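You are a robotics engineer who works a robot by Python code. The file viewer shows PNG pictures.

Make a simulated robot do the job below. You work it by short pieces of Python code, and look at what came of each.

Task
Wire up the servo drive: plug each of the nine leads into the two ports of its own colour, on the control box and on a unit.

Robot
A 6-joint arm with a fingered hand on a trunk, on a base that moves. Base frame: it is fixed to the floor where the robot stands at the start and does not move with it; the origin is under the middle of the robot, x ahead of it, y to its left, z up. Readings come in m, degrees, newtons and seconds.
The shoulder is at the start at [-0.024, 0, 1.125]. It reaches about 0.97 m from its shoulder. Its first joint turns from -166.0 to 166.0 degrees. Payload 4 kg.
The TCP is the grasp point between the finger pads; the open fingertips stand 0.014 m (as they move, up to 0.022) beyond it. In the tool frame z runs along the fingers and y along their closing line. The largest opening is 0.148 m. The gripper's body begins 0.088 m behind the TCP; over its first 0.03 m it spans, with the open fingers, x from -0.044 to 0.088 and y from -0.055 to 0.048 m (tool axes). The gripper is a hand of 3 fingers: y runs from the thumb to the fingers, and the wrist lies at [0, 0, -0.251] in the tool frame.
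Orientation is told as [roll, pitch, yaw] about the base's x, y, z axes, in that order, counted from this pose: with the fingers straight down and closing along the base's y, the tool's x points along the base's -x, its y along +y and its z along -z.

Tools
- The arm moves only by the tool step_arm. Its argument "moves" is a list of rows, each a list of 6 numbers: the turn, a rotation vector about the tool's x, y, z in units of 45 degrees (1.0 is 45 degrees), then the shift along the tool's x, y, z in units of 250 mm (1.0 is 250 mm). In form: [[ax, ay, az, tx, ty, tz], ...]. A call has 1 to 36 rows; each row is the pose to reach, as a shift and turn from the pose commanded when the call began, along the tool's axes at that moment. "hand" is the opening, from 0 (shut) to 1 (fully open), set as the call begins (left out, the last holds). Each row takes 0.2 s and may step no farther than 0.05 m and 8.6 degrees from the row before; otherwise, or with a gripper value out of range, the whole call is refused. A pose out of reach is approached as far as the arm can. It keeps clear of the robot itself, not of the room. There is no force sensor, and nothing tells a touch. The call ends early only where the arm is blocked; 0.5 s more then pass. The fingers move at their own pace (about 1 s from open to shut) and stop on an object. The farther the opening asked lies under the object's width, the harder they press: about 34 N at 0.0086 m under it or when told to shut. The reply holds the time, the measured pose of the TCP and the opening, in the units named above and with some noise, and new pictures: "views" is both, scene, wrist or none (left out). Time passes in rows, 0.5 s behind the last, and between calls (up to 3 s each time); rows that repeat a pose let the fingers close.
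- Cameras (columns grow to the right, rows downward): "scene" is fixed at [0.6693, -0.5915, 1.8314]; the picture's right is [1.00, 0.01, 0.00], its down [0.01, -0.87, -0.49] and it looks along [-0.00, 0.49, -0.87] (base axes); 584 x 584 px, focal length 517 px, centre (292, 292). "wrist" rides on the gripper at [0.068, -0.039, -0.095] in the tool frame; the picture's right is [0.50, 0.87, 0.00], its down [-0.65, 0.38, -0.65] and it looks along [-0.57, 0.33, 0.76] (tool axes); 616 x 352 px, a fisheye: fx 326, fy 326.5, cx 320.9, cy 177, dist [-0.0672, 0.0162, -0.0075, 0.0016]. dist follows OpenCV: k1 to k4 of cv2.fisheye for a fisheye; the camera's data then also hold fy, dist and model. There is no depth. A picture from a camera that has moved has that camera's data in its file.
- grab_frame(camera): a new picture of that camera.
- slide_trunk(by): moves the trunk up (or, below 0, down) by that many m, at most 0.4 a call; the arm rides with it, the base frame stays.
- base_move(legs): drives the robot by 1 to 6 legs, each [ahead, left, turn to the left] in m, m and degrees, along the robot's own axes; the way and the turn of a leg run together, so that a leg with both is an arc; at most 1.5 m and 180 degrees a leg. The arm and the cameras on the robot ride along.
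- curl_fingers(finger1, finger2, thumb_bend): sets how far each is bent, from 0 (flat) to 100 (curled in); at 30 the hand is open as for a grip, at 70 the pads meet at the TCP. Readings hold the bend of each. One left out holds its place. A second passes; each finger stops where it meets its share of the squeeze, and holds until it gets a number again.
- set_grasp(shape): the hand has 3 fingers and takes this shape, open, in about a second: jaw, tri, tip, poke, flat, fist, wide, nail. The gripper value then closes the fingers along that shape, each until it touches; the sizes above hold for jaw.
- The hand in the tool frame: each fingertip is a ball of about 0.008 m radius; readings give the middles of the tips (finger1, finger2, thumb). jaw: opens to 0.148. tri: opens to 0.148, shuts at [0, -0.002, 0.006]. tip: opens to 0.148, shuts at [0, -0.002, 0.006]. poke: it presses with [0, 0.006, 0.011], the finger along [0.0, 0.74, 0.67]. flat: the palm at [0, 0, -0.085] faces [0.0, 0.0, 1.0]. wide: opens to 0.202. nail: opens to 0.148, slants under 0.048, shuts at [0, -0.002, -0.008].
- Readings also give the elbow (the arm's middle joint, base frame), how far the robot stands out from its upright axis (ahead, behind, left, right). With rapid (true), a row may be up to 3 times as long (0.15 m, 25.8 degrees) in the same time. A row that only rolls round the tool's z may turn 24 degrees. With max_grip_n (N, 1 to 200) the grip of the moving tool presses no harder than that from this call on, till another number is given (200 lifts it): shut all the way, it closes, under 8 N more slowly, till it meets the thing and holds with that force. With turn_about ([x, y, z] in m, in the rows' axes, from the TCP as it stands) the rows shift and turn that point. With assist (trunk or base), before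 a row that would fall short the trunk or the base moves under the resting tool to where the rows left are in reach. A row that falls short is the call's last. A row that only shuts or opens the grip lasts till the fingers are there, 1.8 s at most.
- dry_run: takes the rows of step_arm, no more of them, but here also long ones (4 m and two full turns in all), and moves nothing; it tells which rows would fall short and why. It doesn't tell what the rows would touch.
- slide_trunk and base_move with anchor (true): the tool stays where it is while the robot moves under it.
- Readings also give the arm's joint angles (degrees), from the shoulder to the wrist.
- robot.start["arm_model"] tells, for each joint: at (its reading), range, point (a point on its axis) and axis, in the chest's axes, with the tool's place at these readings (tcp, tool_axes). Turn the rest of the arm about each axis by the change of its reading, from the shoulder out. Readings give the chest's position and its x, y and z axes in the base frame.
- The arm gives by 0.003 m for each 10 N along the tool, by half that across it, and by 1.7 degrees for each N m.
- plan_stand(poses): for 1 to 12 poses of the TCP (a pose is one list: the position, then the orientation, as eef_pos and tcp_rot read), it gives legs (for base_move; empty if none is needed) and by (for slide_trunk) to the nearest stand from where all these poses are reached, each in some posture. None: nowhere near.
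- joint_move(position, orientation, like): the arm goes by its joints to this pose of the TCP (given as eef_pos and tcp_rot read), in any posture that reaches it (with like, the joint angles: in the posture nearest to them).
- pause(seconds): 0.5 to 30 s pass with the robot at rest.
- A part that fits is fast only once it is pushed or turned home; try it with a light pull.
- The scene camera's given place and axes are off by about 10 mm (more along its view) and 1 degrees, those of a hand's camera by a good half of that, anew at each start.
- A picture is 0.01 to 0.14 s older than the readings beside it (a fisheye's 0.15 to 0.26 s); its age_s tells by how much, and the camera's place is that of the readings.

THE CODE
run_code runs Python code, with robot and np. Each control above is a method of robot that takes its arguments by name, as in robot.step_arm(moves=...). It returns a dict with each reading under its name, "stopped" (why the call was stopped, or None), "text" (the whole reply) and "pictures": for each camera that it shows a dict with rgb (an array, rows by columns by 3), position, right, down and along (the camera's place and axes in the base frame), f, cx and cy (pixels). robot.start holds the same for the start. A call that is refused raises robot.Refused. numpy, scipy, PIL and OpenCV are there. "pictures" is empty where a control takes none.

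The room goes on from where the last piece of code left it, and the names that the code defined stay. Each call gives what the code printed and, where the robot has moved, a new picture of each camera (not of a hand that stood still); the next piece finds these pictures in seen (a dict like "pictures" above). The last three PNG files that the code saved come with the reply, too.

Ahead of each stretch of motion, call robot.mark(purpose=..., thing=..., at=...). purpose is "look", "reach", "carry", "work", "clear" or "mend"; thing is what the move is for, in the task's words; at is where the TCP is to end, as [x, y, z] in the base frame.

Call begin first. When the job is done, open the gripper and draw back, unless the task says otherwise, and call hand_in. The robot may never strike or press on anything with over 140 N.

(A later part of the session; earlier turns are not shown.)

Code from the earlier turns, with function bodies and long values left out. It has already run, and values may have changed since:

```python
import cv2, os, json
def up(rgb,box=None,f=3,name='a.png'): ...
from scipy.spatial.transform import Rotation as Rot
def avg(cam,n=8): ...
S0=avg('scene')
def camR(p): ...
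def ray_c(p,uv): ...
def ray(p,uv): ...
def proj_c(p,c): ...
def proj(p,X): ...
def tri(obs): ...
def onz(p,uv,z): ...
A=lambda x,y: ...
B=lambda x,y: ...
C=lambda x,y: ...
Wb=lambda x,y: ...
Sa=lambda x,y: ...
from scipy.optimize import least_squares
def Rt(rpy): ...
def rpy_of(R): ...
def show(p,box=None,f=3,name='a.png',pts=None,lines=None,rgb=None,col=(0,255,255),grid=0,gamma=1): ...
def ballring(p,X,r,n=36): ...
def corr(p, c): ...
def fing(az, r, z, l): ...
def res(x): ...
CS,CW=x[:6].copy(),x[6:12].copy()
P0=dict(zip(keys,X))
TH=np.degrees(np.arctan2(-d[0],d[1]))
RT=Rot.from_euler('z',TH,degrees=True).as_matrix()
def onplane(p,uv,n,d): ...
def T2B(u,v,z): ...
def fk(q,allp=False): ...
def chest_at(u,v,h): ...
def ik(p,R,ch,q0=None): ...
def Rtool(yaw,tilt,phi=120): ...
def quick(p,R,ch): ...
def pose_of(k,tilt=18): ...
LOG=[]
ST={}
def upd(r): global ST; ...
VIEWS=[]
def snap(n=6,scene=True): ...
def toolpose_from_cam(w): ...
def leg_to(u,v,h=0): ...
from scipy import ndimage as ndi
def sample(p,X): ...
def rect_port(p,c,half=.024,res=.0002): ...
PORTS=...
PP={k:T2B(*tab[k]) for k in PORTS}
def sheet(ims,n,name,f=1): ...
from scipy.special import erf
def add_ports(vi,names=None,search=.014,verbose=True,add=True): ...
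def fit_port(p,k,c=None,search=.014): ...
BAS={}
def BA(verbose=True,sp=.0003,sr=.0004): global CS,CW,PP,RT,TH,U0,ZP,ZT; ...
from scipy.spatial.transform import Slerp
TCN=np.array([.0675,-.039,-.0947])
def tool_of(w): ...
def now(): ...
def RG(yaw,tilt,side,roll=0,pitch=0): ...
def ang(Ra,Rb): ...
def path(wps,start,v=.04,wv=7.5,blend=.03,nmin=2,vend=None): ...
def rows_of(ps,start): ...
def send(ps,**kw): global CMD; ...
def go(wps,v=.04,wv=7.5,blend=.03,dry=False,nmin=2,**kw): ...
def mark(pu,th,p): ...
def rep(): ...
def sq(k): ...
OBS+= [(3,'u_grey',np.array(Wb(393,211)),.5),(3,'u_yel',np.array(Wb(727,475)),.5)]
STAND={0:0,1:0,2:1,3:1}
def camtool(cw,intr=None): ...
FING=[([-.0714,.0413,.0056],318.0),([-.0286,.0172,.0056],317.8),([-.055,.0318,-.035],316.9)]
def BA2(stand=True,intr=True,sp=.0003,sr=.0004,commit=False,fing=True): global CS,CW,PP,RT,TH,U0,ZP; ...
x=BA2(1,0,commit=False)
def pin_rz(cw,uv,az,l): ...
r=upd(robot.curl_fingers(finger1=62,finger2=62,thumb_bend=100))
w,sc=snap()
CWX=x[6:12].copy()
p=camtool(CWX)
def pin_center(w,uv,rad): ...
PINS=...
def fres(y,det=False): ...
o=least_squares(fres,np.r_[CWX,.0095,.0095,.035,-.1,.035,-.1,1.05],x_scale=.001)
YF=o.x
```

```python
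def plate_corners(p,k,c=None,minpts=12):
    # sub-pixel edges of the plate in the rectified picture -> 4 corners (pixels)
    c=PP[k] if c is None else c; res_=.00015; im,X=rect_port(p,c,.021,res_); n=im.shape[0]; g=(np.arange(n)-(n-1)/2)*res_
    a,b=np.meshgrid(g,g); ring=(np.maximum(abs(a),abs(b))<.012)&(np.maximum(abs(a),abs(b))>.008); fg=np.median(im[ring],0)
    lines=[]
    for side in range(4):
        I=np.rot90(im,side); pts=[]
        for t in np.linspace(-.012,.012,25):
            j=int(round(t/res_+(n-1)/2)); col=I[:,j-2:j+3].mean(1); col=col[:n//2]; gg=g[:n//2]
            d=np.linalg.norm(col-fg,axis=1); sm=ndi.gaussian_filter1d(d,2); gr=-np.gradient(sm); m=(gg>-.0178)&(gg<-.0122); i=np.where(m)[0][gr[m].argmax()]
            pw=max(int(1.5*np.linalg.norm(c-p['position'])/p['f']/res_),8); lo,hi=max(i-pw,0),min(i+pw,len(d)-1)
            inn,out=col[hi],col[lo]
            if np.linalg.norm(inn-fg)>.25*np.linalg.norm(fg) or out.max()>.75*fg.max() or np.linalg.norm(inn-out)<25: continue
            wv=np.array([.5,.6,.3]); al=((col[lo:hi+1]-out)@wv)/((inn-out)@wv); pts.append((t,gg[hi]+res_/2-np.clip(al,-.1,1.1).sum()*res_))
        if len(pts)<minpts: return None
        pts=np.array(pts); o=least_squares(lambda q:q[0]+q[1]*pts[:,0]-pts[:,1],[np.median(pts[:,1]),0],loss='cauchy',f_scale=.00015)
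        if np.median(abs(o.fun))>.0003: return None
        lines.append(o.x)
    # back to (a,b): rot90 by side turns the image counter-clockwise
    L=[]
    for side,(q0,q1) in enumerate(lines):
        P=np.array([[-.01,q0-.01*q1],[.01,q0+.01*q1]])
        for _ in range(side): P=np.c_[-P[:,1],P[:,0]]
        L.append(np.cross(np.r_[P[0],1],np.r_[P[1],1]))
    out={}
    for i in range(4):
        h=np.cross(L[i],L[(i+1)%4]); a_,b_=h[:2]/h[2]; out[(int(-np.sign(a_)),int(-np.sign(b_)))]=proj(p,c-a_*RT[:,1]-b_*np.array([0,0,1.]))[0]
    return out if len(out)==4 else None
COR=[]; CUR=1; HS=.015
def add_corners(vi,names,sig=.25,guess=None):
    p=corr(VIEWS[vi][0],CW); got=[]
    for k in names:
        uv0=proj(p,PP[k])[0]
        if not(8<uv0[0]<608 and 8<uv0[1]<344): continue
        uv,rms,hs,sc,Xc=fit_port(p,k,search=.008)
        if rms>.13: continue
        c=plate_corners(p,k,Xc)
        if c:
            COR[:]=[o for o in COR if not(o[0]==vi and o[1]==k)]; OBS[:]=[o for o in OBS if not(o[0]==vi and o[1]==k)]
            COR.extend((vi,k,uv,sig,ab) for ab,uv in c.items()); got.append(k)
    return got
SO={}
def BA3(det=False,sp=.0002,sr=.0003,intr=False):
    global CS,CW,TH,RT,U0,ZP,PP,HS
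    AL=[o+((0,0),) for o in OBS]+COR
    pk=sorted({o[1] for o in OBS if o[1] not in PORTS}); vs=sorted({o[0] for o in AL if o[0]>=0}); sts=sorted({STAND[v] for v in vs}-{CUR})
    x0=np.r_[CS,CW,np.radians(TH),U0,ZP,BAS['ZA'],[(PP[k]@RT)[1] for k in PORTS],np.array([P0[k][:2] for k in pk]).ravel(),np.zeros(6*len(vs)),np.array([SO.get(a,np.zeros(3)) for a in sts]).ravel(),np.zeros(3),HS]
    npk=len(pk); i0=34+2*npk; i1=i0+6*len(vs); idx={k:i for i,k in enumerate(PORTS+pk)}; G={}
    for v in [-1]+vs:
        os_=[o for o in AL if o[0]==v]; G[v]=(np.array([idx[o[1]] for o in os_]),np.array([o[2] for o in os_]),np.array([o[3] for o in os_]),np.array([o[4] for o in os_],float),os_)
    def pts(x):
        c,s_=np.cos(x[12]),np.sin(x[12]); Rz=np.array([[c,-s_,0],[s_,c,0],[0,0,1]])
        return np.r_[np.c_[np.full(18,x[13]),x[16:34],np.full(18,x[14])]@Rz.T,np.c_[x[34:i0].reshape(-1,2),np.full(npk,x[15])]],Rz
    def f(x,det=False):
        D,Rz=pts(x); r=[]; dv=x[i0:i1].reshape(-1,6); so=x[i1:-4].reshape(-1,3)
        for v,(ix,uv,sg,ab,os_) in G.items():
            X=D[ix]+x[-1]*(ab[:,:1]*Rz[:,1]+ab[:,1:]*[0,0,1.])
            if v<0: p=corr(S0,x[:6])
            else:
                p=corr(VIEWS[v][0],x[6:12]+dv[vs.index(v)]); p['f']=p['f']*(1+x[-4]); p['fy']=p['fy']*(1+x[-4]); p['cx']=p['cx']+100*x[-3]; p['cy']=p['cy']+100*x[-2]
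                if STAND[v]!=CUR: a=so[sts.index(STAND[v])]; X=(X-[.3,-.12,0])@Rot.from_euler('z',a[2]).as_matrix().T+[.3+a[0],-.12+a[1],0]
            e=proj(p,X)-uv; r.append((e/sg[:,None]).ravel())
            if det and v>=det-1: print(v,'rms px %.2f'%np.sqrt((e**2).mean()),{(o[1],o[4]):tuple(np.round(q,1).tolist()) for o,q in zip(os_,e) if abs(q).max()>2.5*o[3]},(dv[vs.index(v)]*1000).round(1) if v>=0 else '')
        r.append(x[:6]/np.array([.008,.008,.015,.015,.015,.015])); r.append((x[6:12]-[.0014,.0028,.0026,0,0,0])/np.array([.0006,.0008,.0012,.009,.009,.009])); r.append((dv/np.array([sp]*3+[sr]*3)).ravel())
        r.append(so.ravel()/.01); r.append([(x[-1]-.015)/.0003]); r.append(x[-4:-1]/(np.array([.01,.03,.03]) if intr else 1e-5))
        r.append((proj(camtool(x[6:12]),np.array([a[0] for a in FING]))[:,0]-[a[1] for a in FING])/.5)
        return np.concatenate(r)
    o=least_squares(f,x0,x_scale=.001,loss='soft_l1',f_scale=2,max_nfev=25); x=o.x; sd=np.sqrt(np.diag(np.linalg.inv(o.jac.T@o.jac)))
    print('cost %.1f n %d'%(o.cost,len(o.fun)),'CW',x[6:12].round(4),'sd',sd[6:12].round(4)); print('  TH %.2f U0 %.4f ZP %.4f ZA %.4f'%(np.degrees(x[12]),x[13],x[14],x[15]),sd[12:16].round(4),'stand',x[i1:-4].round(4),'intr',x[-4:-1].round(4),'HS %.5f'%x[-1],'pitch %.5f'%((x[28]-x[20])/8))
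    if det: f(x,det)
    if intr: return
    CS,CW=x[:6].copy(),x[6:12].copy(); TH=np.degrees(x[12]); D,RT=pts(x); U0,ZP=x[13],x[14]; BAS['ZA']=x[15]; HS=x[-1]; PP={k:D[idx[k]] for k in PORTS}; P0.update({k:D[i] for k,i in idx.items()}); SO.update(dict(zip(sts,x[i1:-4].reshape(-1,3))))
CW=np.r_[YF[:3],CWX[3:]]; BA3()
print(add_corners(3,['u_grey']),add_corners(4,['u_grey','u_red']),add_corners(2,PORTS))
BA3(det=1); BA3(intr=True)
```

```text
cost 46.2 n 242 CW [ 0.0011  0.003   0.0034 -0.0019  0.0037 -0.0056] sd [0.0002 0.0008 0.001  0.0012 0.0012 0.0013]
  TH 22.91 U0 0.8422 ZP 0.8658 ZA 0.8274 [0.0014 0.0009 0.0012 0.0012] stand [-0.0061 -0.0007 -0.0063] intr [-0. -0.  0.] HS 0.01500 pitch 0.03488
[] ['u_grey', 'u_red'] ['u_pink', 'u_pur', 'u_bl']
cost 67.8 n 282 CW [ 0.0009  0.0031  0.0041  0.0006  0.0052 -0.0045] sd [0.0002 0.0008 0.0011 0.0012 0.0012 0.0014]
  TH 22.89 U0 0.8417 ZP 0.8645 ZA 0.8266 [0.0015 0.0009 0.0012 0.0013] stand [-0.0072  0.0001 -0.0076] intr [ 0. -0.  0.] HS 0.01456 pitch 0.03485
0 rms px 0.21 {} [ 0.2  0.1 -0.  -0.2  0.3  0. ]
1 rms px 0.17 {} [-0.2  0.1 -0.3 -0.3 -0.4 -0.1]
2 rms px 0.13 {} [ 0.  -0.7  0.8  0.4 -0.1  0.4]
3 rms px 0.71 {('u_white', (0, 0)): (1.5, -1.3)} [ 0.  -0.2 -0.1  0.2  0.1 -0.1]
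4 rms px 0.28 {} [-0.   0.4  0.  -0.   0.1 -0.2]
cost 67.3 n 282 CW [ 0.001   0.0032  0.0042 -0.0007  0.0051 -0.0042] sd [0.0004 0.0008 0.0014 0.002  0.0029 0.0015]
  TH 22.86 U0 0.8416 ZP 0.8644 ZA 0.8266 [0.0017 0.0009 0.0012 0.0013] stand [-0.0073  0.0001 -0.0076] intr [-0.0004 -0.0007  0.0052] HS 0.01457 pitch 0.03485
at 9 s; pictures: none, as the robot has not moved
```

```python
r=robot.grab_frame(camera='wrist'); print(r['taken'],r['pictures']['wrist']['age_s'],r['pictures']['wrist']['position'],VIEWS[4][0]['position'],VIEWS[3][0]['position'])
w,sc=snap(10); STAND[len(VIEWS)-1]=1
d=w['f32']-VIEWS[4][0]['f32']; print(cv2.phaseCorrelate(w['f32'][:90,230:420].mean(2),VIEWS[4][0]['f32'][:90,230:420].mean(2)),cv2.phaseCorrelate(w['f32'][:90,230:420].mean(2),VIEWS[3][0]['f32'][:90,230:420].mean(2)))
def frame_of(yaw,pitch=0,roll=0):
    return Rot.from_euler('ZYX',[TH+yaw,-pitch,roll],degrees=True).as_matrix()
def cyl_pts(c,F,x0,x1,r0,r1=None,n=32):
    t=np.linspace(0,2*np.pi,n,endpoint=False); r1=r0 if r1 is None else r1
    return c+np.r_[np.c_[np.full(n,x0),r0*np.cos(t),r0*np.sin(t)],np.c_[np.full(n,x1),r1*np.cos(t),r1*np.sin(t)]]@F.T
def box_pts(c,F,x0,x1,hy,hz):
    return c+np.array([[a,b,d] for a in(x0,x1) for b in(-hy,hy) for d in(-hz,hz)])@F.T
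from scipy.spatial import ConvexHull
def hull(p,X):
    uv=proj(p,X); return uv[ConvexHull(uv).vertices]
def sdist(poly,Q):
    e=np.roll(poly,-1,0)-poly; nrm=np.c_[e[:,1],-e[:,0]]; nrm/=np.linalg.norm(nrm,axis=1)[:,None]+1e-12
    return (Q@nrm.T-(poly*nrm).sum(1)).max(1)
def closed(h): return np.r_[h,h[:1]]
def chroma_alpha(w,uv,bg=None):
    im=w['f32']; fg=np.median(im[int(uv[1])-2:int(uv[1])+3,int(uv[0])-2:int(uv[0])+3].reshape(-1,3),0)
    d=fg-fg.mean(); d/=np.linalg.norm(d); a=(im@d)/(im.mean(2)*.5+.5*fg.mean()); return a
W=corr(w,CW); L=[]
for k in('orL','grL','purL'):
    c0=P0[k]; uv=proj(W,c0)[0]; al=chroma_alpha(w,uv)
    def parts(x):
        c=np.array([x[0],x[1],BAS['ZA']]); F=frame_of(x[2]*1000); return [hull(W,cyl_pts(c,F,-x[3]/2,x[3]/2,x[4])),hull(W,cyl_pts(c,F,-x[3]/2-x[5],-x[3]/2,x[6],x[7]))]
    x0=np.array([c0[0],c0[1],.090,.026,.006,.01,.003,.004]); yy,xx=np.mgrid[:352,:616]; Q=np.c_[xx.ravel()+.5,yy.ravel()+.5]; pp=parts(x0)
    m=(sdist(pp[0],Q)<7)|(sdist(pp[1],Q)<1); Q=Q[m]; Y=al.ravel()[m]; lo,hi=np.percentile(Y,8),np.percentile(Y,75); Y=np.clip((Y-lo)/(hi-lo),0,1)
    o=least_squares(lambda x:np.r_[.5-.5*erf(np.minimum(*[sdist(h,Q) for h in parts(x)])/1.2)-Y,(x[5:]-x0[5:])/.002],x0,x_scale=.001); print(k,(np.r_[o.x[:2],0]@RT).round(4),(o.x[2:]*1000).round(2)); L+=[closed(h) for h in parts(o.x)]
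    c=np.array([o.x[0],o.x[1],BAS['ZA']]); F=frame_of(o.x[2]*1000); L.append(closed(hull(W,cyl_pts(c,F,o.x[3]/2,o.x[3]/2+(.01 if k=='orL' else .014),.00275 if k=='orL' else .00175))))
show(W,(235,0,575,95),4.6,'a.png',gamma=.8); show(W,(235,0,575,95),4.6,'b.png',lines=L,gamma=.8)
```

```text
0.178 [0.6823 0.254  0.985 ] [0.6823 0.254  0.985 ] [0.6826 0.2541 0.985 ]
((0.024117578284489127, -0.014562091863524529), 1.000706112241993) ((0.4670706498668551, 1.3215741284030642), 0.7260854823231018)
orL [0.7907 0.0721 0.    ] [89.62 25.37  6.07 10.89  2.62  3.97]
grL [0.7348 0.107  0.    ] [89.84 25.13  5.87 11.22  2.44  3.91]
purL [0.6072 0.1508 0.    ] [89.77 25.36  6.13 11.27  2.56  4.16]
at 9 s; pictures: a.png, b.png
```

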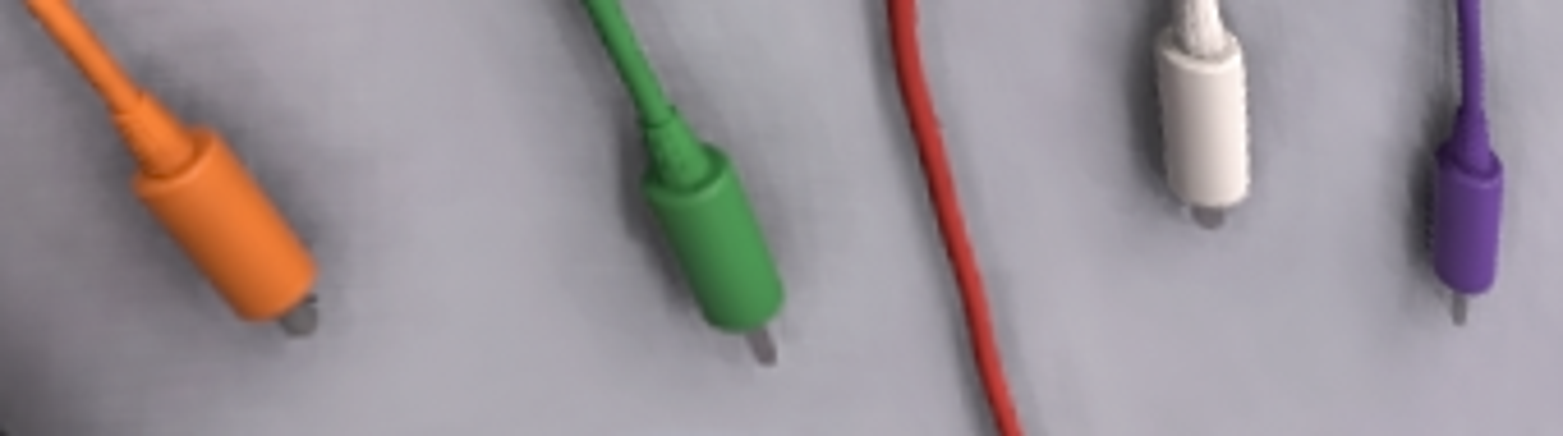

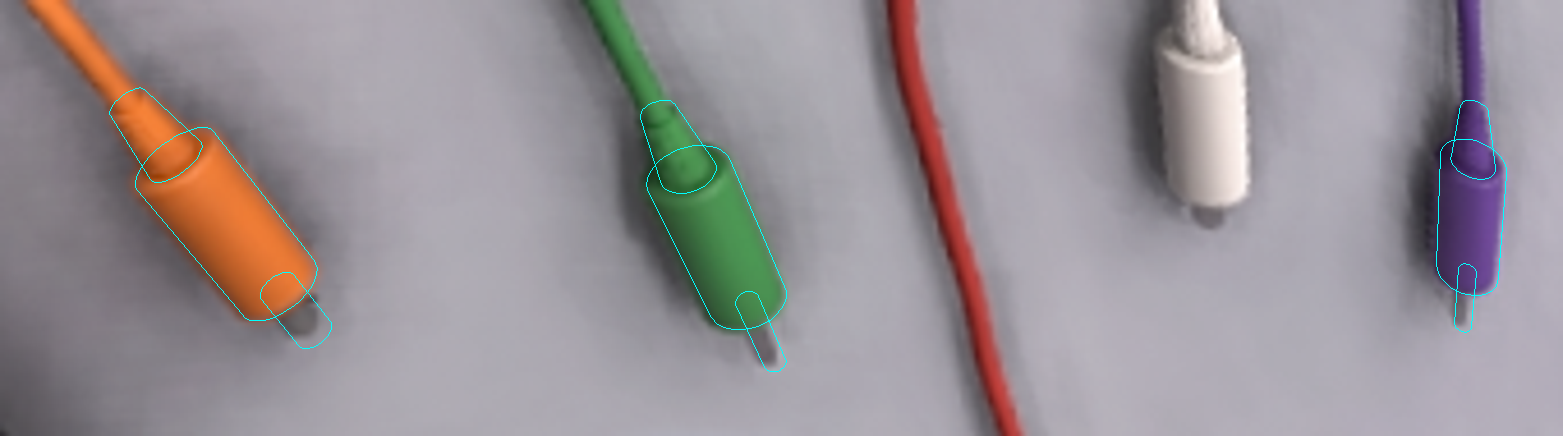

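```python
VS={2:4,3:6}   # views taken before the arm had settled count less
import inspect
OBS[:]=[o for o in OBS if o[0]!=3]; COR[:]=[o for o in COR if o[0]!=3]
vi=len(VIEWS)-1; COR[:]=[o for o in COR if o[0]!=4]; print(add_corners(vi,['u_grey','u_red']))
def fit_round(w,c0,yaw0,z=None,showname=None):
    W=corr(w,CW); z=BAS['ZA'] if z is None else z; uv=proj(W,c0)[0]; al=chroma_alpha(w,uv)
    def parts(x):
        c=np.array([x[0],x[1],z]); F=frame_of(x[2]*1000); return [hull(W,cyl_pts(c,F,-x[3]/2,x[3]/2,x[4])),hull(W,cyl_pts(c,F,-x[3]/2-.011,-x[3]/2,.0026,.004))]
    x=np.array([c0[0],c0[1],yaw0/1000,.0254,.006]); yy,xx=np.mgrid[:352,:616]; Q0=np.c_[xx.ravel()+.5,yy.ravel()+.5]
    for it in range(2):
        pp=parts(x); m=(sdist(pp[0],Q0)<(10,5)[it])|(sdist(pp[1],Q0)<1); Q=Q0[m]; Y=al.ravel()[m]; lo,hi=np.percentile(Y,8),np.percentile(Y,80); Y=np.clip((Y-lo)/(hi-lo),0,1)
        x=least_squares(lambda x:np.r_[.5-.5*erf(np.minimum(*[sdist(h,Q) for h in parts(x)])/1.2)-Y,(x[3:]-[.0254,.006])/.001],x,x_scale=.001).x
    return np.array([x[0],x[1],z]),x[2]*1000,x[3:],[closed(h) for h in parts(x)]
for k in('orL','grL','purL'):
    c,yw,dm,_=fit_round(w,P0[k],90); OBS.append((vi,k,proj(corr(w,CW),c)[0],.25))
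BA3()
TILT=27.; RB=.0082
def fdir(az): return np.array([np.cos(np.radians(az)),np.sin(np.radians(az)),0])
def grip_frame(width=.012,r2=.008,tilt=None):
    tilt=np.radians(TILT if tilt is None else tilt); D=width+2*RB; r1=(-r2+np.sqrt(4*D*D-3*r2*r2))/2
    T1=fdir(30)*r1+[0,0,.0058]; T2=fdir(150)*r2+[0,0,.0058]; l=(T1-T2)/D; z=np.array([0,0,1.]); f0=np.cross(z,l)
    return (T1+T2)/2,np.array([np.cos(tilt)*f0+np.sin(tilt)*z,l,np.sin(tilt)*f0-np.cos(tilt)*z]).T
def pose(P,F,G): R=F@G[1].T; return np.array(P)-R@G[0],R
GR=grip_frame(); print(GR)
c,yw,dm,_=fit_round(w,P0['orL'],90); print(c@RT,yw,dm)
ZT=BAS['ZA']-.006
F=frame_of(yw,0,-4); print('left axis z',F[:,1].round(3))
Pg=c-.0035*F[:,0]; Pg[2]=ZT+.009
pre=pose(Pg+[0,0,.022]-.002*F[:,1],F,GR); CMD=now(); go([pre],dry=True)
mark('reach','orange lead, left plug',pose(Pg,F,GR)[0])
upd(robot.curl_fingers(finger1=56,finger2=70)); CMD=now()
go([pre],v=.025,max_grip_n=34); rep()
```

```text
['u_grey', 'u_red']
cost 53.9 n 268 CW [ 0.0009  0.0031  0.0045 -0.0005  0.005  -0.0059] sd [0.0003 0.0008 0.0012 0.0012 0.0012 0.0014]
  TH 22.99 U0 0.8416 ZP 0.8647 ZA 0.8268 [0.0015 0.001  0.0012 0.0013] stand [-0.0069  0.0002 -0.0074] intr [ 0. -0.  0.] HS 0.01452 pitch 0.03483
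(array([0.00672987, 0.00788549, 0.0058    ]), array([[-0.24380273,  0.96183611, -0.12422369],
       [ 0.85700225,  0.2736262 ,  0.43666446],
       [ 0.4539905 ,  0.        , -0.89100652]]))
[0.79112683 0.07053161 0.82676298] 89.57736423828023 [0.02582026 0.00598653]
left axis z [-0.921 -0.383 -0.07 ]
4 every row is in reach
fingertips at the last pose, as now bent (base frame): [[0.692, 0.366, 0.85], [0.723, 0.39, 0.858], [0.702, 0.371, 0.901]]
tcp(T) [0.802  0.0592 0.8538] err mm [ 0.5  0.  -1.3] deg [-0.31  0.16  0.14] q [-17.8, 37.2, 0.0, 72.1, 27.2, 51.6, -105.8] bend [56.0, 70.0, 100.0] tips [[0.0298, 0.0162, 0.0064], [-0.0064, 0.004, 0.0061], [-0.0002, 0.0283, -0.0392]]
at 11 s; pictures: scene, wrist
```

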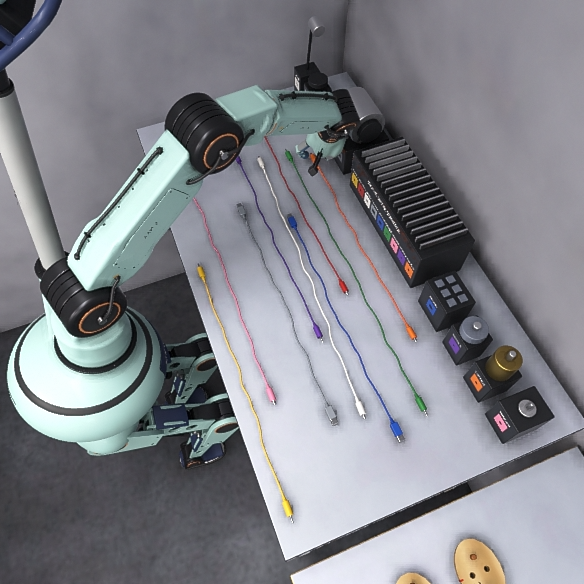

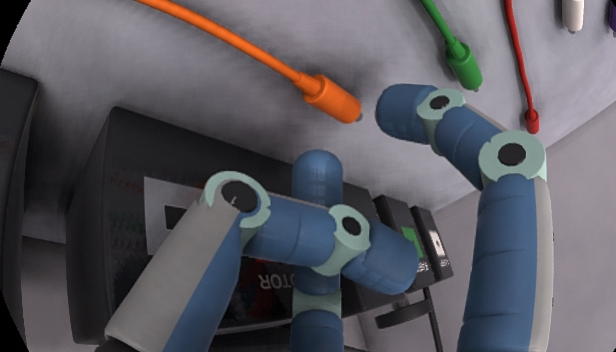

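```python
def view(n=8):
    w,sc=snap(n); vi=len(VIEWS)-1; STAND[vi]=CUR; return vi,w,sc
vi,w,sc=view(); rep()
L=[]
for k in('orL','grL'):
    c,yw,dm,l_=fit_round(w,P0[k],90); print(k,(c@RT).round(4),yw,dm); L+=l_; OBS.append((vi,k,proj(corr(w,CW),c)[0],.4))
BA3(det=vi)
# finger model (r,z) from tip radius
def finger_pts(az,r):
    rr=[.008,.0226,.0337,.0813]; K=[np.interp(r,rr,[.0425,.0507,.057,.0655]),np.interp(r,rr,[-.0407,-.0422,-.0444,-.049])]; D=[np.interp(r,rr,[.0255,.0387,.0482,.0769]),np.interp(r,rr,[-.0097,-.0111,-.0123,-.0175])]
    return np.array([fdir(az)*a+[0,0,b] for a,b in[(r,.0058),D,K,(.037,-.092)]])
THUMB=np.array([[0,-a,b] for a,b in[(-.029,-.038),(-.006,-.0288),(.0242,-.0417),(.037,-.092)]])
def hand_balls(r1,r2):
    out=[]
    for nm,P in(('f1',finger_pts(30,r1)),('f2',finger_pts(150,r2)),('th',THUMB)):
        for i in range(3):
            for t in np.linspace(0,1,7): out.append((nm+str(i),P[i]*(1-t)+P[i+1]*t,(.0082+.0015*t,.0098,.011)[i]))
    for a in range(0,360,10):
        for z in(-.092,-.11,-.13): out.append(('palm',fdir(a)*.042+[0,0,z],.006))
    out.append(('cam',TCN+[.003,-.002,-.006],.015)); return out
W=corr(w,CW); nU=RT[:,0]
W5=corr(VIEWS[5][0],CW); print('motor unit corners',(onplane(W5,[Wb(358,22),Wb(616,265),Wb(222,277)],nU,U0+.001)@RT).round(4))
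c,yw,dm,_=fit_round(w,P0['orL'],90); ZT=BAS['ZA']-.006; F=frame_of(yw,0,-4); Pg=c-.0035*F[:,0]; Pg[2]=ZT+.009
pg=pose(Pg,F,GR); res_={}
for nm,q,r_ in hand_balls(.0335,.008):
    X=(pg[0]+pg[1]@q)@RT
    if nm not in res_ or U0-X[0]-r_<res_[nm][0]: res_[nm]=(round(U0-X[0]-r_,4),round(X[1],3),round(X[2]-ZT,3))
print(res_)
show(W,(150,20,560,260),3.6,'a.png',lines=L+[ballring(W,CMD[0]*0+now()[0]+now()[1]@np.array(t),RB) for t in ST['fingertips']],gamma=.7,grid=20); show(sc,(270,100,380,200),9,'b.png',gamma=.7)
```

```text
tcp(T) [0.802  0.0592 0.8538] err mm [ 0.5  0.  -1.3] deg [-0.31  0.16  0.14] q [-17.8, 37.2, 0.0, 72.1, 27.2, 51.6, -105.8] bend [56.0, 70.0, 100.0] tips [[0.0298, 0.0162, 0.0064], [-0.0064, 0.004, 0.0061], [-0.0002, 0.0283, -0.0392]]
orL [0.7921 0.0694 0.8268] 89.2706691880178 [0.02503461 0.00604198]
grL [0.7367 0.1041 0.8268] 90.01271113135802 [0.02555398 0.00557661]
cost 60.1 n 278 CW [ 0.0012  0.0021  0.0043 -0.0001  0.0031 -0.0048] sd [0.0002 0.0008 0.0011 0.0011 0.0011 0.0014]
  TH 22.92 U0 0.8417 ZP 0.8634 ZA 0.8252 [0.0015 0.0009 0.0011 0.0011] stand [-0.0065 -0.0005 -0.0069] intr [ 0. -0.  0.] HS 0.01456 pitch 0.03487
5 rms px 0.29 {} [-0.4  0.2  0.   0.1 -0.  -0.2]
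6 rms px 0.21 {} [ 0.4 -0.  -0.1  0.   0.1  0. ]
motor unit corners [[ 0.8427 -0.0043  0.8194]
 [ 0.8427  0.1016  0.8215]
 [ 0.8427 -0.0028  0.9007]]
{'f10': (np.float64(0.0657), np.float64(0.07), np.float64(0.008)), 'f11': (np.float64(0.0794), np.float64(0.065), np.float64(0.025)), 'f12': (np.float64(0.0729), np.float64(0.026), np.float64(0.096)), 'f20': (np.float64(0.0153), np.float64(0.071), np.float64(0.03)), 'f21': (np.float64(0.0058), np.float64(0.068), np.float64(0.064)), 'f22': (np.float64(0.0046), np.float64(0.068), np.float64(0.064)), 'th0': (np.float64(0.0357), np.float64(0.052), np.float64(0.04)), 'th1': (np.float64(0.0276), np.float64(0.02), np.float64(0.039)), 'th2': (np.float64(0.0261), np.float64(-0.014), np.float64(0.079)), 'palm': (np.float64(0.0001), np.float64(0.015), np.float64(0.095)), 'cam': (np.float64(0.0888), np.float64(-0.038), np.float64(0.071))}
at 11 s; pictures: a.png, b.png
```

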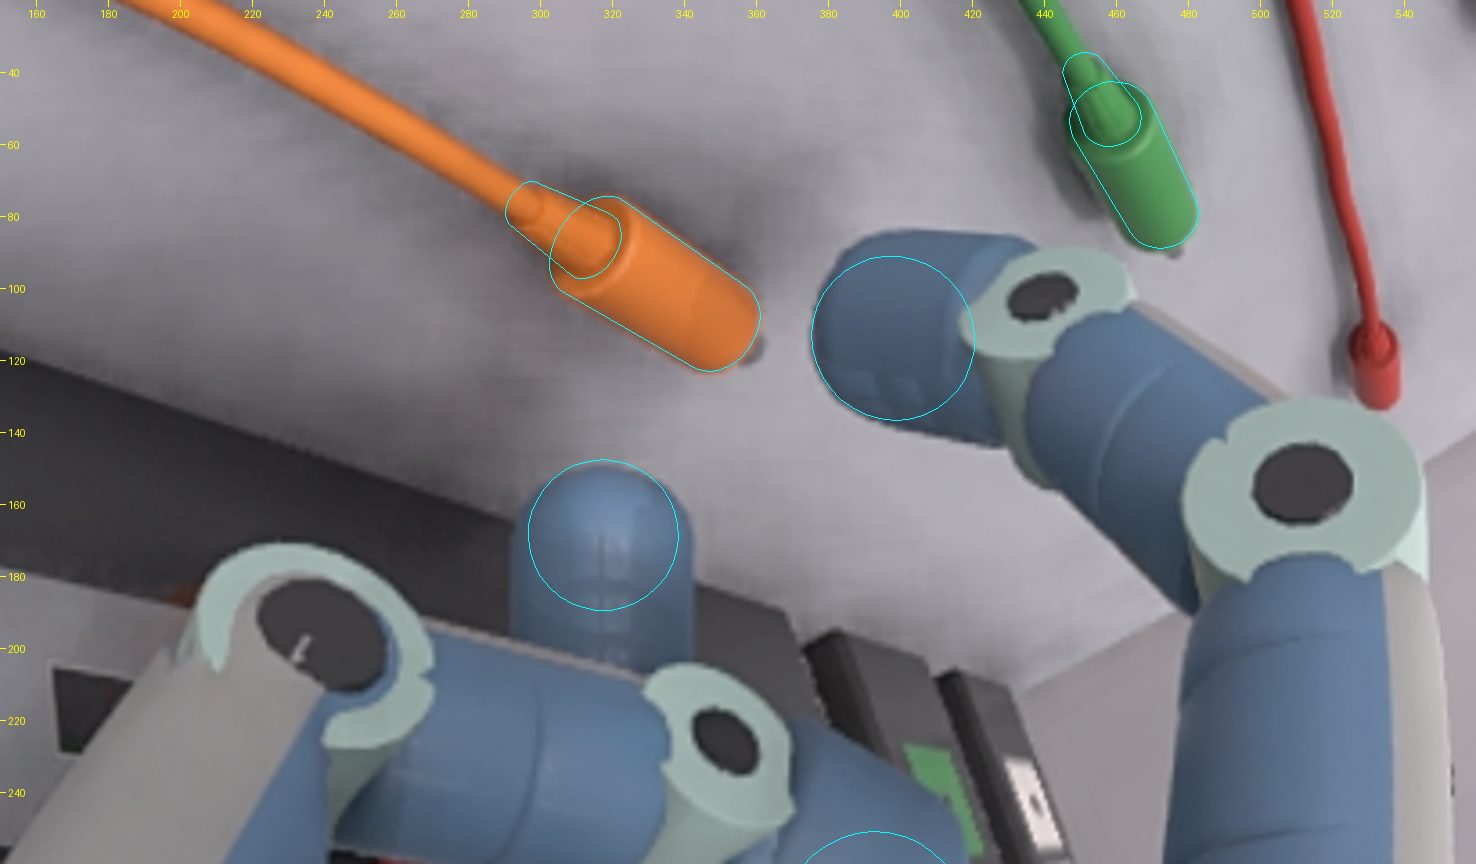

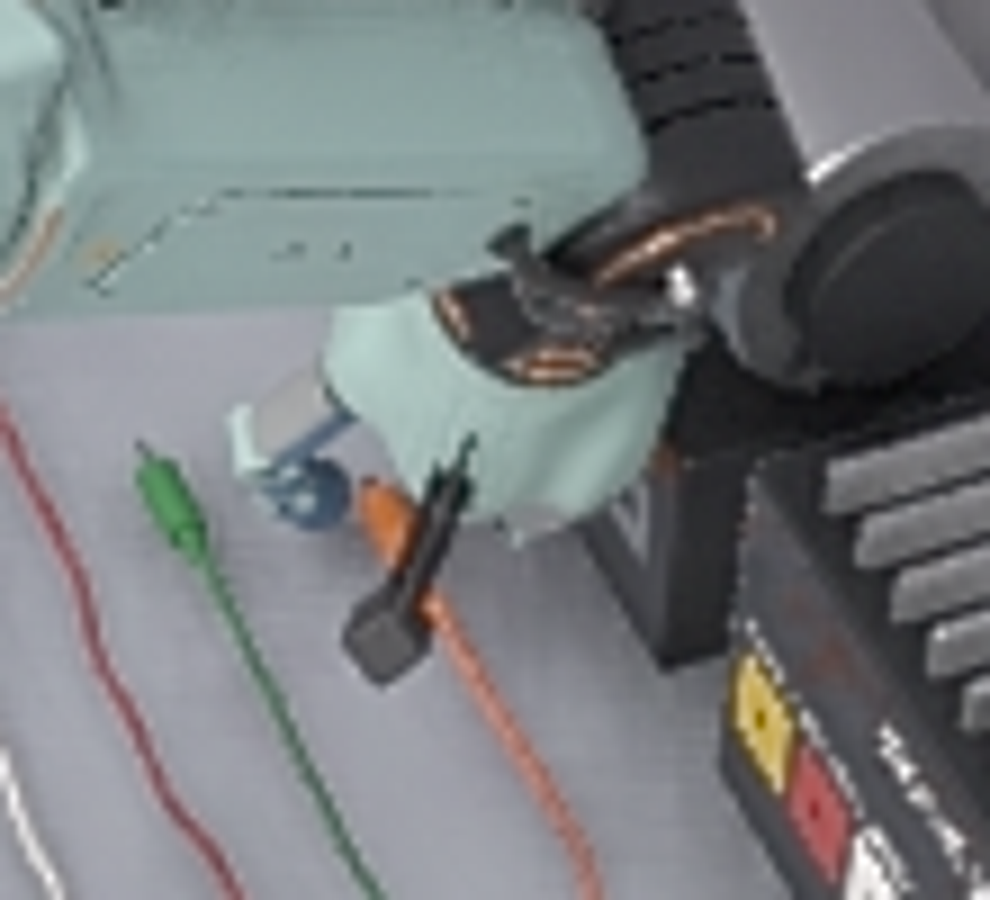

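```python
F=frame_of(yw,0,-3); Pg=c-.0035*F[:,0]; Pg[2]=ZT+.0086
pg=pose(Pg,F,GR); CMD=now()
mark('reach','orange lead, left plug',pg[0])
go([pose(Pg+[0,0,.005]-.0015*F[:,1],F,GR),pg],v=.008,blend=.003,max_grip_n=24); rep()
upd(robot.curl_fingers(finger1=72)); rep(); print(ST['finger_gap'])
```

```text
tcp(T) [0.8    0.0591 0.8334] err mm [-0.1 -0.3  2.5] deg [ 0.05 -0.33  0.13] q [-17.5, 38.6, 0.0, 73.1, 28.5, 49.8, -107.1] bend [56.0, 70.0, 100.0] tips [[0.028, 0.0183, 0.0046], [-0.0064, 0.004, 0.0061], [-0.0002, 0.0283, -0.0392]]
tcp(T) [0.7986 0.0588 0.834 ] err mm [-1.5 -0.6  3.2] deg [0.15 0.   0.19] q [-17.4, 38.7, 0.0, 72.8, 28.7, 50.4, -107.1] bend [59.0, 70.0, 100.0] tips [[0.0235, 0.0149, 0.0069], [-0.0064, 0.004, 0.0061], [-0.0002, 0.0283, -0.0392]]
0.0387
at 14 s; pictures: scene, wrist
```

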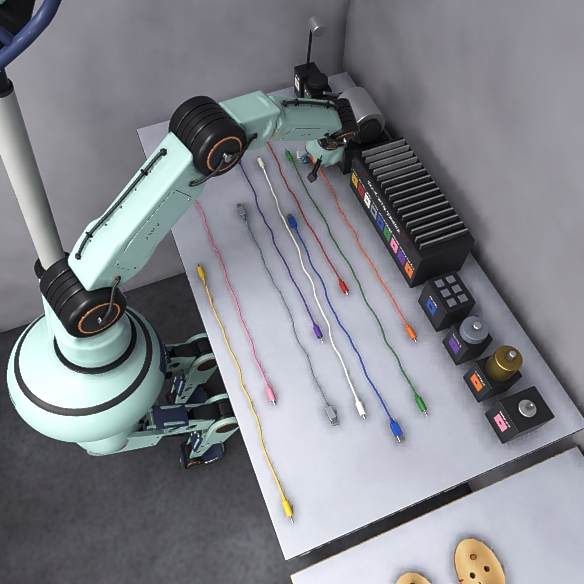

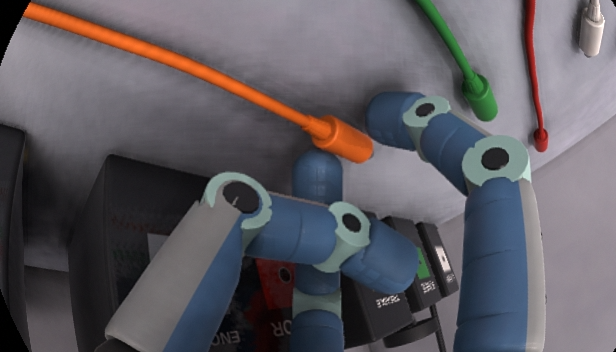

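```python
vi,w,sc=view(); rep(); p,R=now(); W=corr(w,CW)
for st in LOG[-2:]:
    print([((np.array(st['eef_pos'])+Rt(st['tcp_rot'])@np.array(t))@RT-[0,0,ZT]).round(4) for t in st['fingertips']])
print([((p+R@np.array(t))@RT-[0,0,ZT]).round(4) for t in ST['fingertips']],ZT)
c2,yw2,dm,l_=fit_round(w,c,90); print((c2@RT).round(4),yw2,dm,(c@RT).round(4))
c3,yw3,dm,l3=fit_round(w,P0['grL'],90); print((c3@RT).round(4),yw3,dm,(P0['grL']@RT).round(4))
show(W,(270,60,510,220),6.4,'a.png',lines=l_+[ballring(W,p+R@np.array(t),RB) for t in ST['fingertips']],gamma=.6,grid=20)
show(VIEWS[5][0],(300,170,440,300),8,'b.png',gamma=.7,grid=20)
```

```text
tcp(T) [0.7986 0.0588 0.834 ] err mm [-1.5 -0.6  3.2] deg [0.15 0.   0.19] q [-17.4, 38.7, 0.0, 72.8, 28.7, 50.4, -107.1] bend [59.0, 70.0, 100.0] tips [[0.0235, 0.0149, 0.0069], [-0.0064, 0.004, 0.0061], [-0.0002, 0.0283, -0.0392]]
[array([0.7678, 0.07  , 0.0124]), array([0.8049, 0.0665, 0.0111]), array([0.7895, 0.0655, 0.0606])]
[array([0.7721, 0.0697, 0.0109]), array([0.8038, 0.0671, 0.0123]), array([0.7886, 0.0658, 0.0617])]
[array([0.7722, 0.0693, 0.0108]), array([0.8039, 0.0665, 0.0122]), array([0.7886, 0.0653, 0.0616])] 0.8192413612725272
[0.7906 0.07   0.8252] 89.34293583530844 [0.02567141 0.00603072] [0.7918 0.0708 0.8252]
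[0.735  0.1046 0.8252] 90.06780204982628 [0.02609489 0.00568307] [0.7353 0.1065 0.8252]
at 14 s; pictures: a.png, b.png
```

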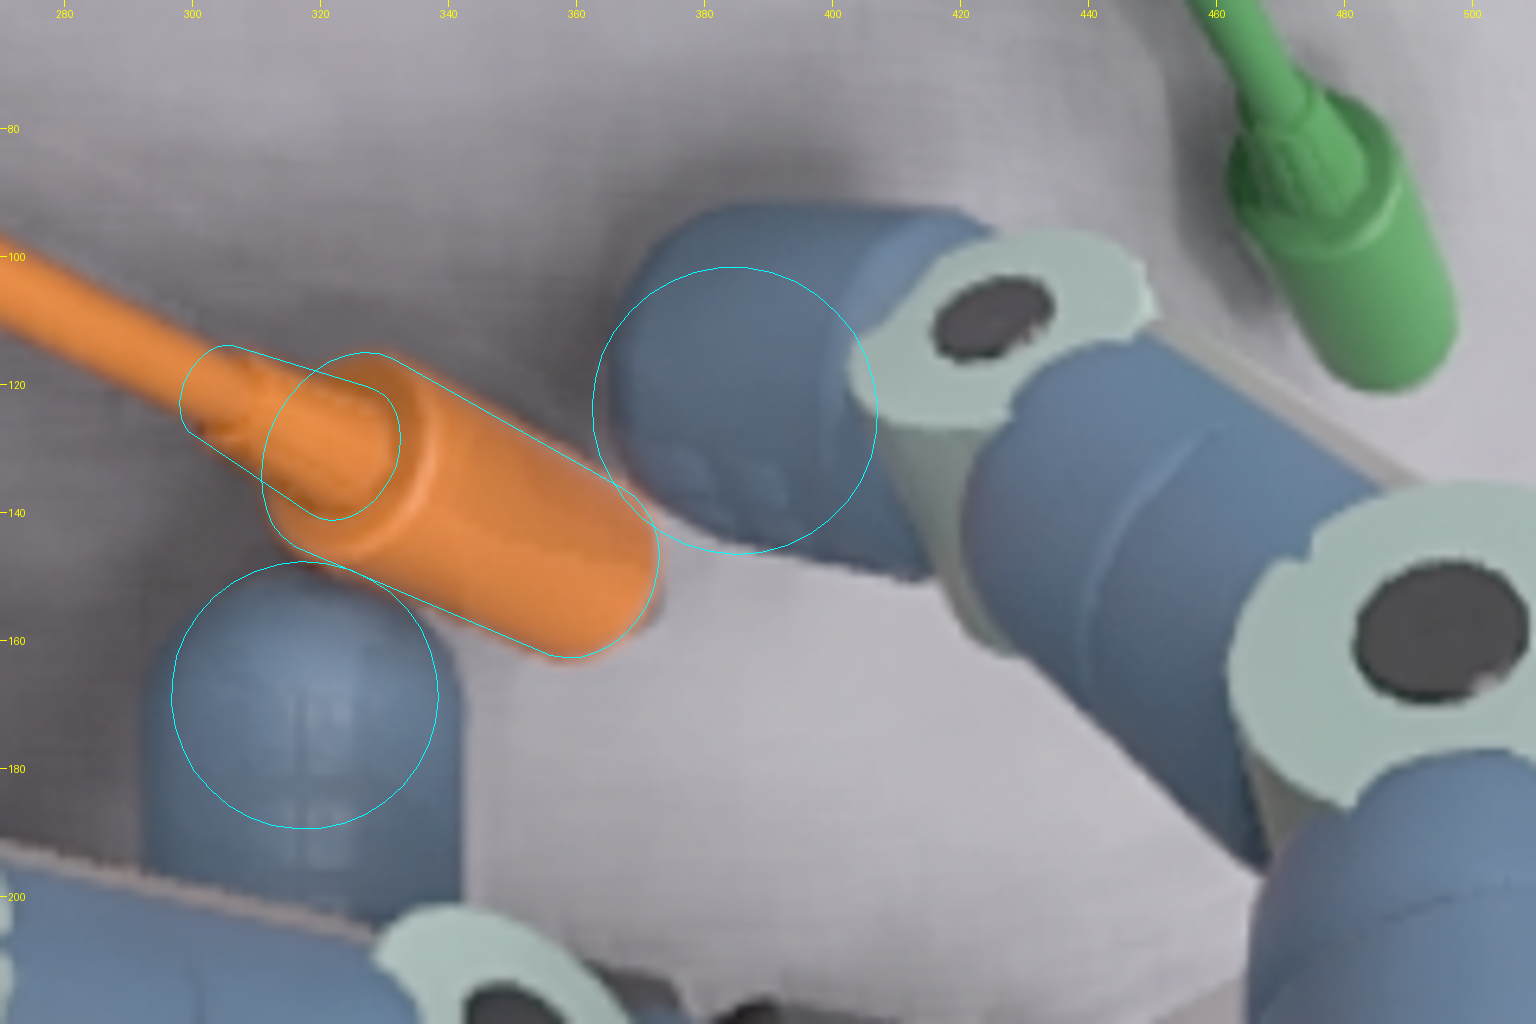

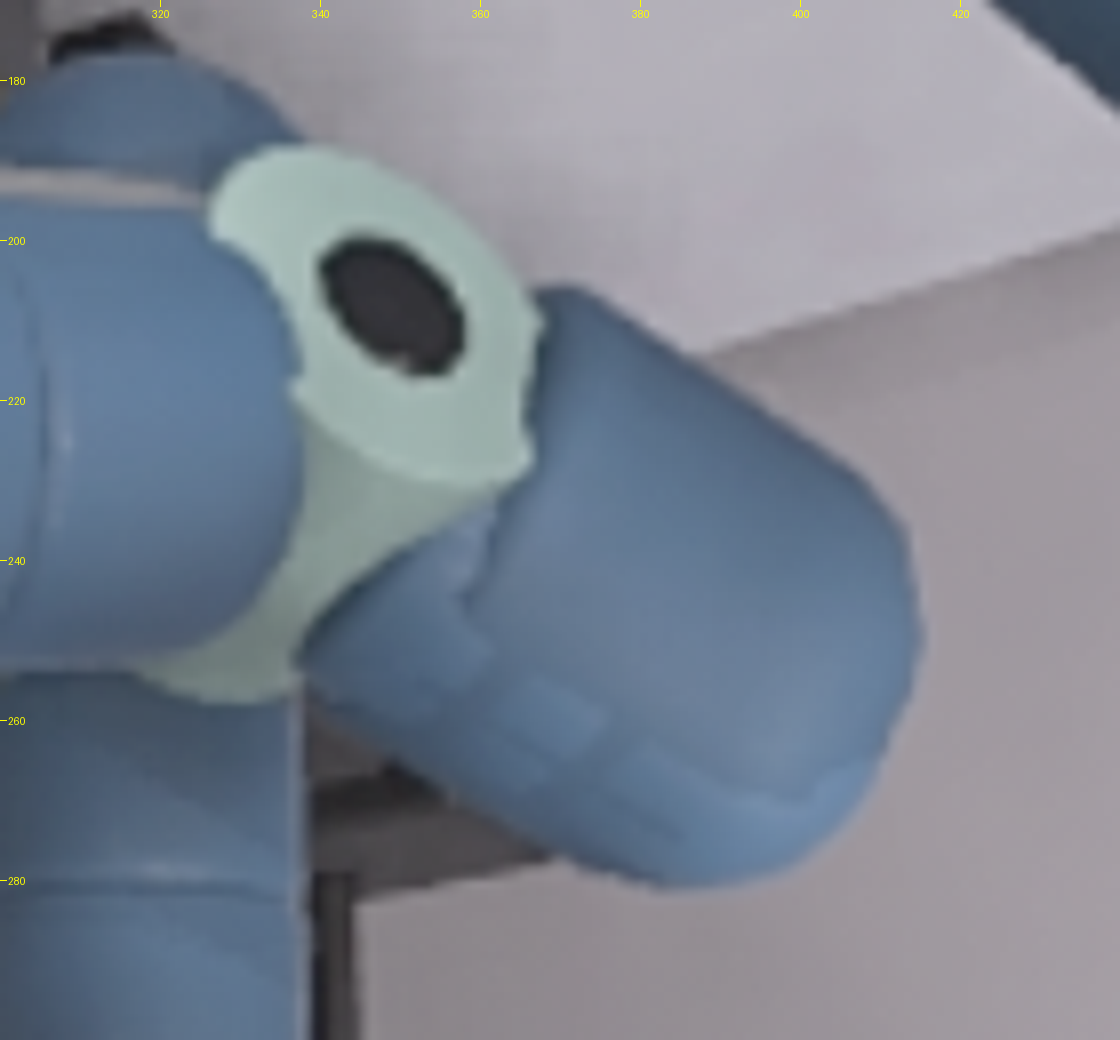

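```python
F=frame_of(yw,0,-.5); Pg=c2-.003*F[:,0]; Pg[2]=ZT+.0112; Pg+=.0007*F[:,1]
pg=pose(Pg,F,GR)
mark('mend','orange lead, left plug',pg[0])
go([pg],v=.008,nmin=1); rep()
upd(robot.curl_fingers(finger1=72)); rep(); print(ST['finger_gap'])
```

```text
tcp(T) [0.7991 0.059  0.8358] err mm [ 0.7 -0.2  2.7] deg [ 0.02 -0.15  0.07] q [-17.2, 39.8, 0.0, 70.3, 28.0, 53.7, -105.3] bend [61.0, 70.0, 100.0] tips [[0.0205, 0.0123, 0.0069], [-0.0064, 0.004, 0.0061], [-0.0002, 0.0283, -0.0392]]
tcp(T) [0.7987 0.0593 0.836 ] err mm [0.3 0.1 2.9] deg [ 0.01 -0.26  0.07] q [-17.2, 39.7, 0.0, 70.3, 28.1, 53.7, -105.3] bend [65.0, 69.0, 100.0] tips [[0.0127, 0.0082, 0.008], [-0.0077, 0.0035, 0.0072], [0.0006, 0.0286, -0.0405]]
0.0392
at 16 s; pictures: scene, wrist
```

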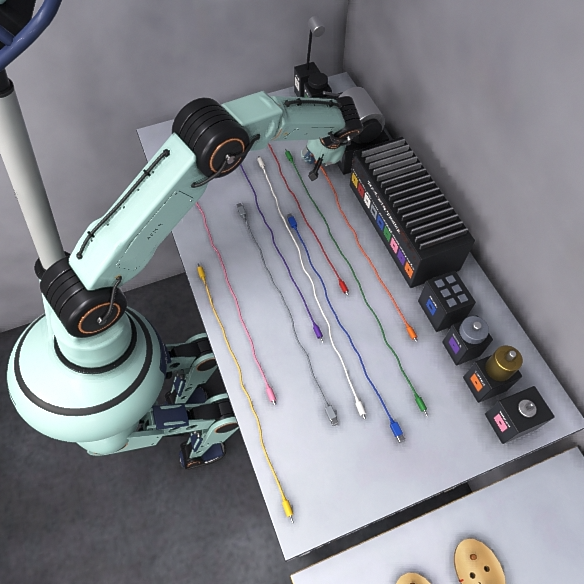

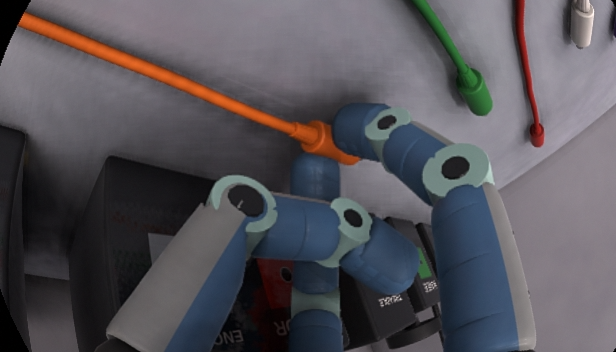

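```python
vi,w,sc=view(); rep(); p,R=now(); W=corr(w,CW)
print([((p+R@np.array(t))@RT-[0,0,ZT]).round(4) for t in ST['fingertips']],ZT)
for st in LOG[-6:]: print(st['clock'],(np.array(st['eef_pos'])@RT).round(4),st['stopped'],st['chest position'])
c3,yw3,dm,l3=fit_round(w,P0['grL'],90); print((c3@RT).round(4),yw3,dm,(P0['grL']@RT).round(4))
def plug_lines(W,c,F,kind='barrel'):
    pr,pl_=(.00275,.009) if kind=='barrel' else (.00175,.014)
    return [closed(hull(W,cyl_pts(c,F,-.013,.013,.006))),closed(hull(W,cyl_pts(c,F,-.024,-.013,.0026,.004))),closed(hull(W,cyl_pts(c,F,.013,.013+pl_,pr)))]
show(W,(270,60,510,220),6.4,'a.png',lines=plug_lines(W,c2,frame_of(yw2))+[ballring(W,p+R@np.array(t),RB) for t in ST['fingertips']],gamma=.6,grid=20)
```

```text
tcp(T) [0.7987 0.0593 0.836 ] err mm [0.3 0.1 2.9] deg [ 0.01 -0.26  0.07] q [-17.2, 39.7, 0.0, 70.3, 28.1, 53.7, -105.3] bend [65.0, 69.0, 100.0] tips [[0.0127, 0.0082, 0.008], [-0.0077, 0.0035, 0.0072], [0.0006, 0.0286, -0.0405]]
[array([0.7844, 0.067 , 0.0114]), array([0.8053, 0.0674, 0.0129]), array([0.7897, 0.0654, 0.0651])] 0.8192413612725272
9.7 [0.7724 0.0621 0.9193] None [0.2357, -0.1461, 1.0017]
11.2 [0.8019 0.0605 0.8537] None [0.2357, -0.1461, 1.0017]
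12.7 [0.7996 0.0588 0.833 ] None [0.2356, -0.1463, 1.0017]
13.6 [0.7986 0.0594 0.8341] None [0.2353, -0.1466, 1.0017]
14.3 [0.7978 0.0587 0.8345] None [0.2355, -0.1463, 1.0016]
15.6 [0.7989 0.0591 0.836 ] None [0.2356, -0.1463, 1.0017]
[0.7353 0.1062 0.8252] 89.93209570278566 [0.02636033 0.00564314] [0.7353 0.1065 0.8252]
at 16 s; pictures: a.png
```

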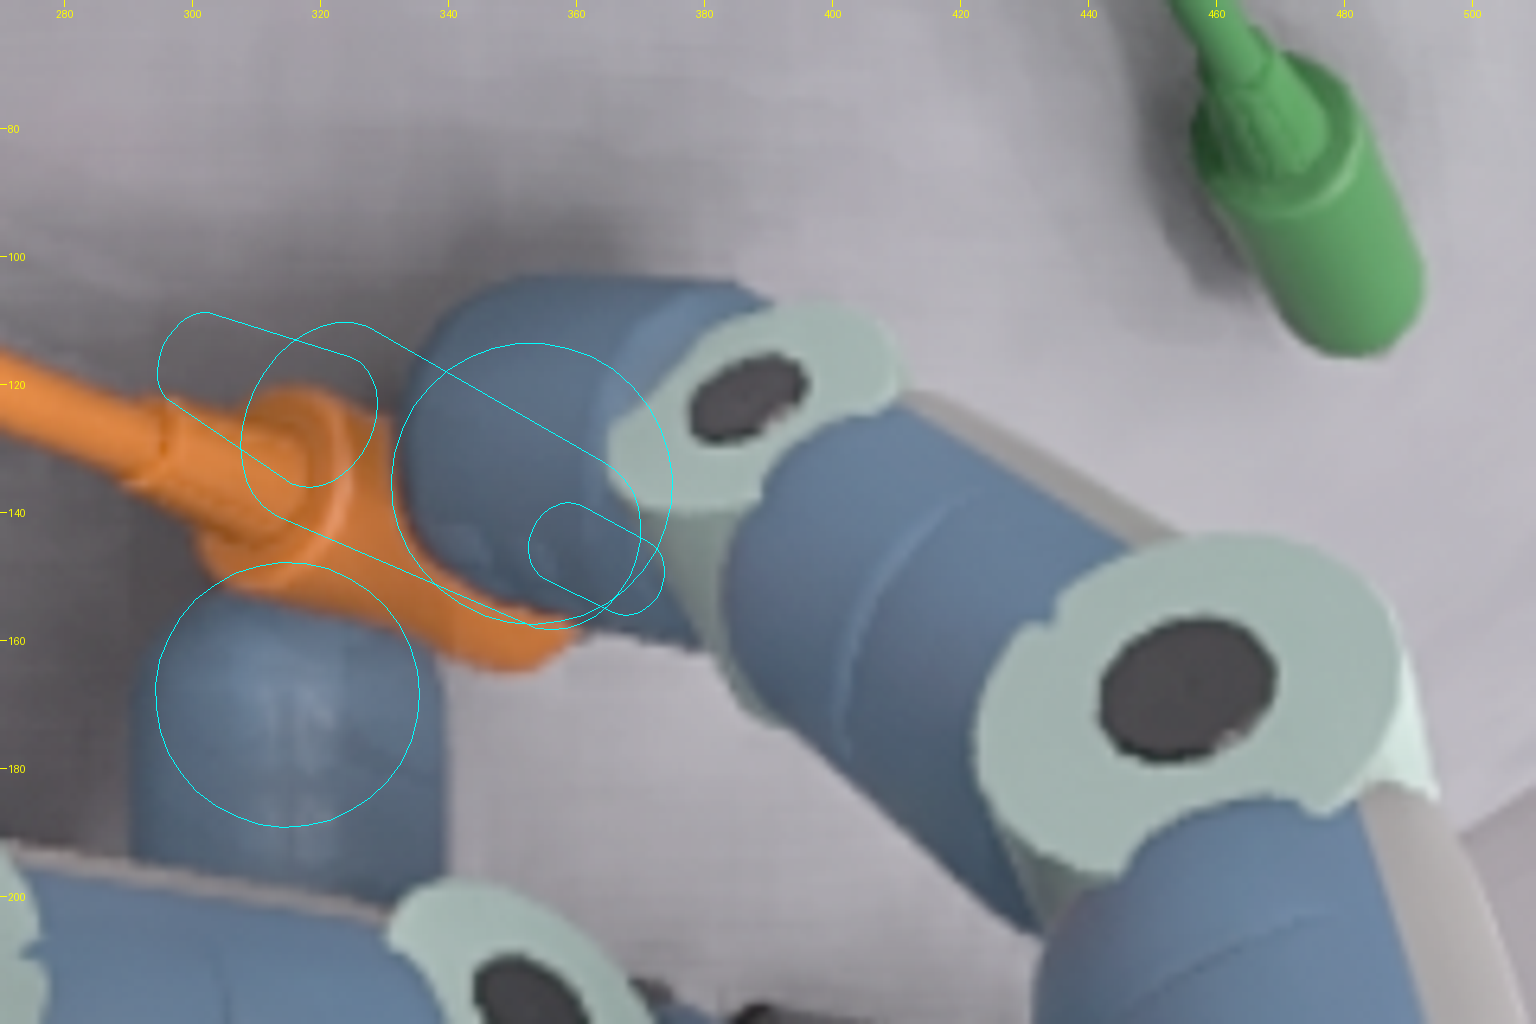

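```python
def path(wps,start,v=.04,wv=7.5,blend=.03,nmin=2,settle=True):
    P=[start[0]]+[np.array(a[0],float) for a in wps]; Rs=[start[1]]+[a[1] for a in wps]
    L=[max(np.linalg.norm(P[i+1]-P[i]),ang(Rs[i],Rs[i+1])*v/wv,1e-5) for i in range(len(P)-1)]; s_=np.r_[0,np.cumsum(L)]
    N=600; t=np.linspace(0,s_[-1],N); pp=np.array([np.interp(t,s_,np.array(P)[:,j]) for j in range(3)]).T
    q=Slerp(s_,Rot.from_matrix(Rs))(np.clip(t,0,s_[-1])).as_quat()
    for i in range(1,N):
        if q[i]@q[i-1]<0: q[i]*=-1
    Z=np.c_[pp,q]
    if len(P)>2 and blend>0:
        k=int(min(blend/s_[-1]*N,N//3))
        if k>0:
            E=np.r_[2*Z[0]-Z[k:0:-1],Z,2*Z[-1]-Z[-2:-k-2:-1]]; ker=np.bartlett(2*k+1); ker/=ker.sum(); Z=np.array([np.convolve(E[:,j],ker,'valid') for j in range(7)]).T
    n=max(nmin,int(np.ceil(s_[-1]/v)))
    while True:
        wts=np.minimum(1,(np.arange(n)+.7)/2.4); tail=np.array([.75,.45,.16,.015]) if settle else np.array([.7,.3])
        m=min(len(tail),n); wts[n-m:]=np.minimum(wts[n-m:],tail[len(tail)-m:]); d=wts/wts.sum()*s_[-1]
        if (d<=np.maximum(wts,.3)*v*1.001).all(): break
        n+=1
    ss=np.cumsum(d); Zs=np.array([np.interp(ss,t,Z[:,j]) for j in range(7)]).T
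    out=[(z[:3],Rot.from_quat(z[3:]).as_matrix()) for z in Zs]; out[-1]=(P[-1],Rs[-1]); return out
def go(wps,v=.04,wv=7.5,blend=.03,dry=False,nmin=2,settle=True,**kw):
    ps=path(wps,CMD,v,wv,blend,nmin,settle)
    if dry: print(len(ps),robot.dry_run(moves=rows_of(ps,CMD))['text']); return
    for i in range(0,len(ps),36): r=send(ps[i:i+36],**kw)
    return r
WG=w
tg=(CMD[0]+T2B(-.025,-.015,.05),CMD[1])
mark('carry','orange lead, left plug',tg[0])
go([(CMD[0]+[0,0,.02],CMD[1]),tg],v=.02,blend=.015); rep()
vi,w,sc=view(); p,R=now(); W=corr(w,CW)
show(W,(270,60,510,220),6.4,'a.png',lines=[ballring(W,p+R@np.array(t),RB) for t in ST['fingertips']],gamma=.6,grid=20)
```

```text
tcp(T) [0.7732 0.0433 0.8837] err mm [-0.2 -0.9  0.7] deg [ 0.   -0.23  0.05] q [-16.8, 31.6, 0.0, 77.2, 27.7, 54.9, -105.0] bend [68.0, 71.0, 100.0] tips [[0.0085, 0.0043, 0.0065], [-0.0026, 0.0053, 0.0055], [-0.0001, 0.0292, -0.0393]]
at 18 s; pictures: scene, wrist, a.png
```

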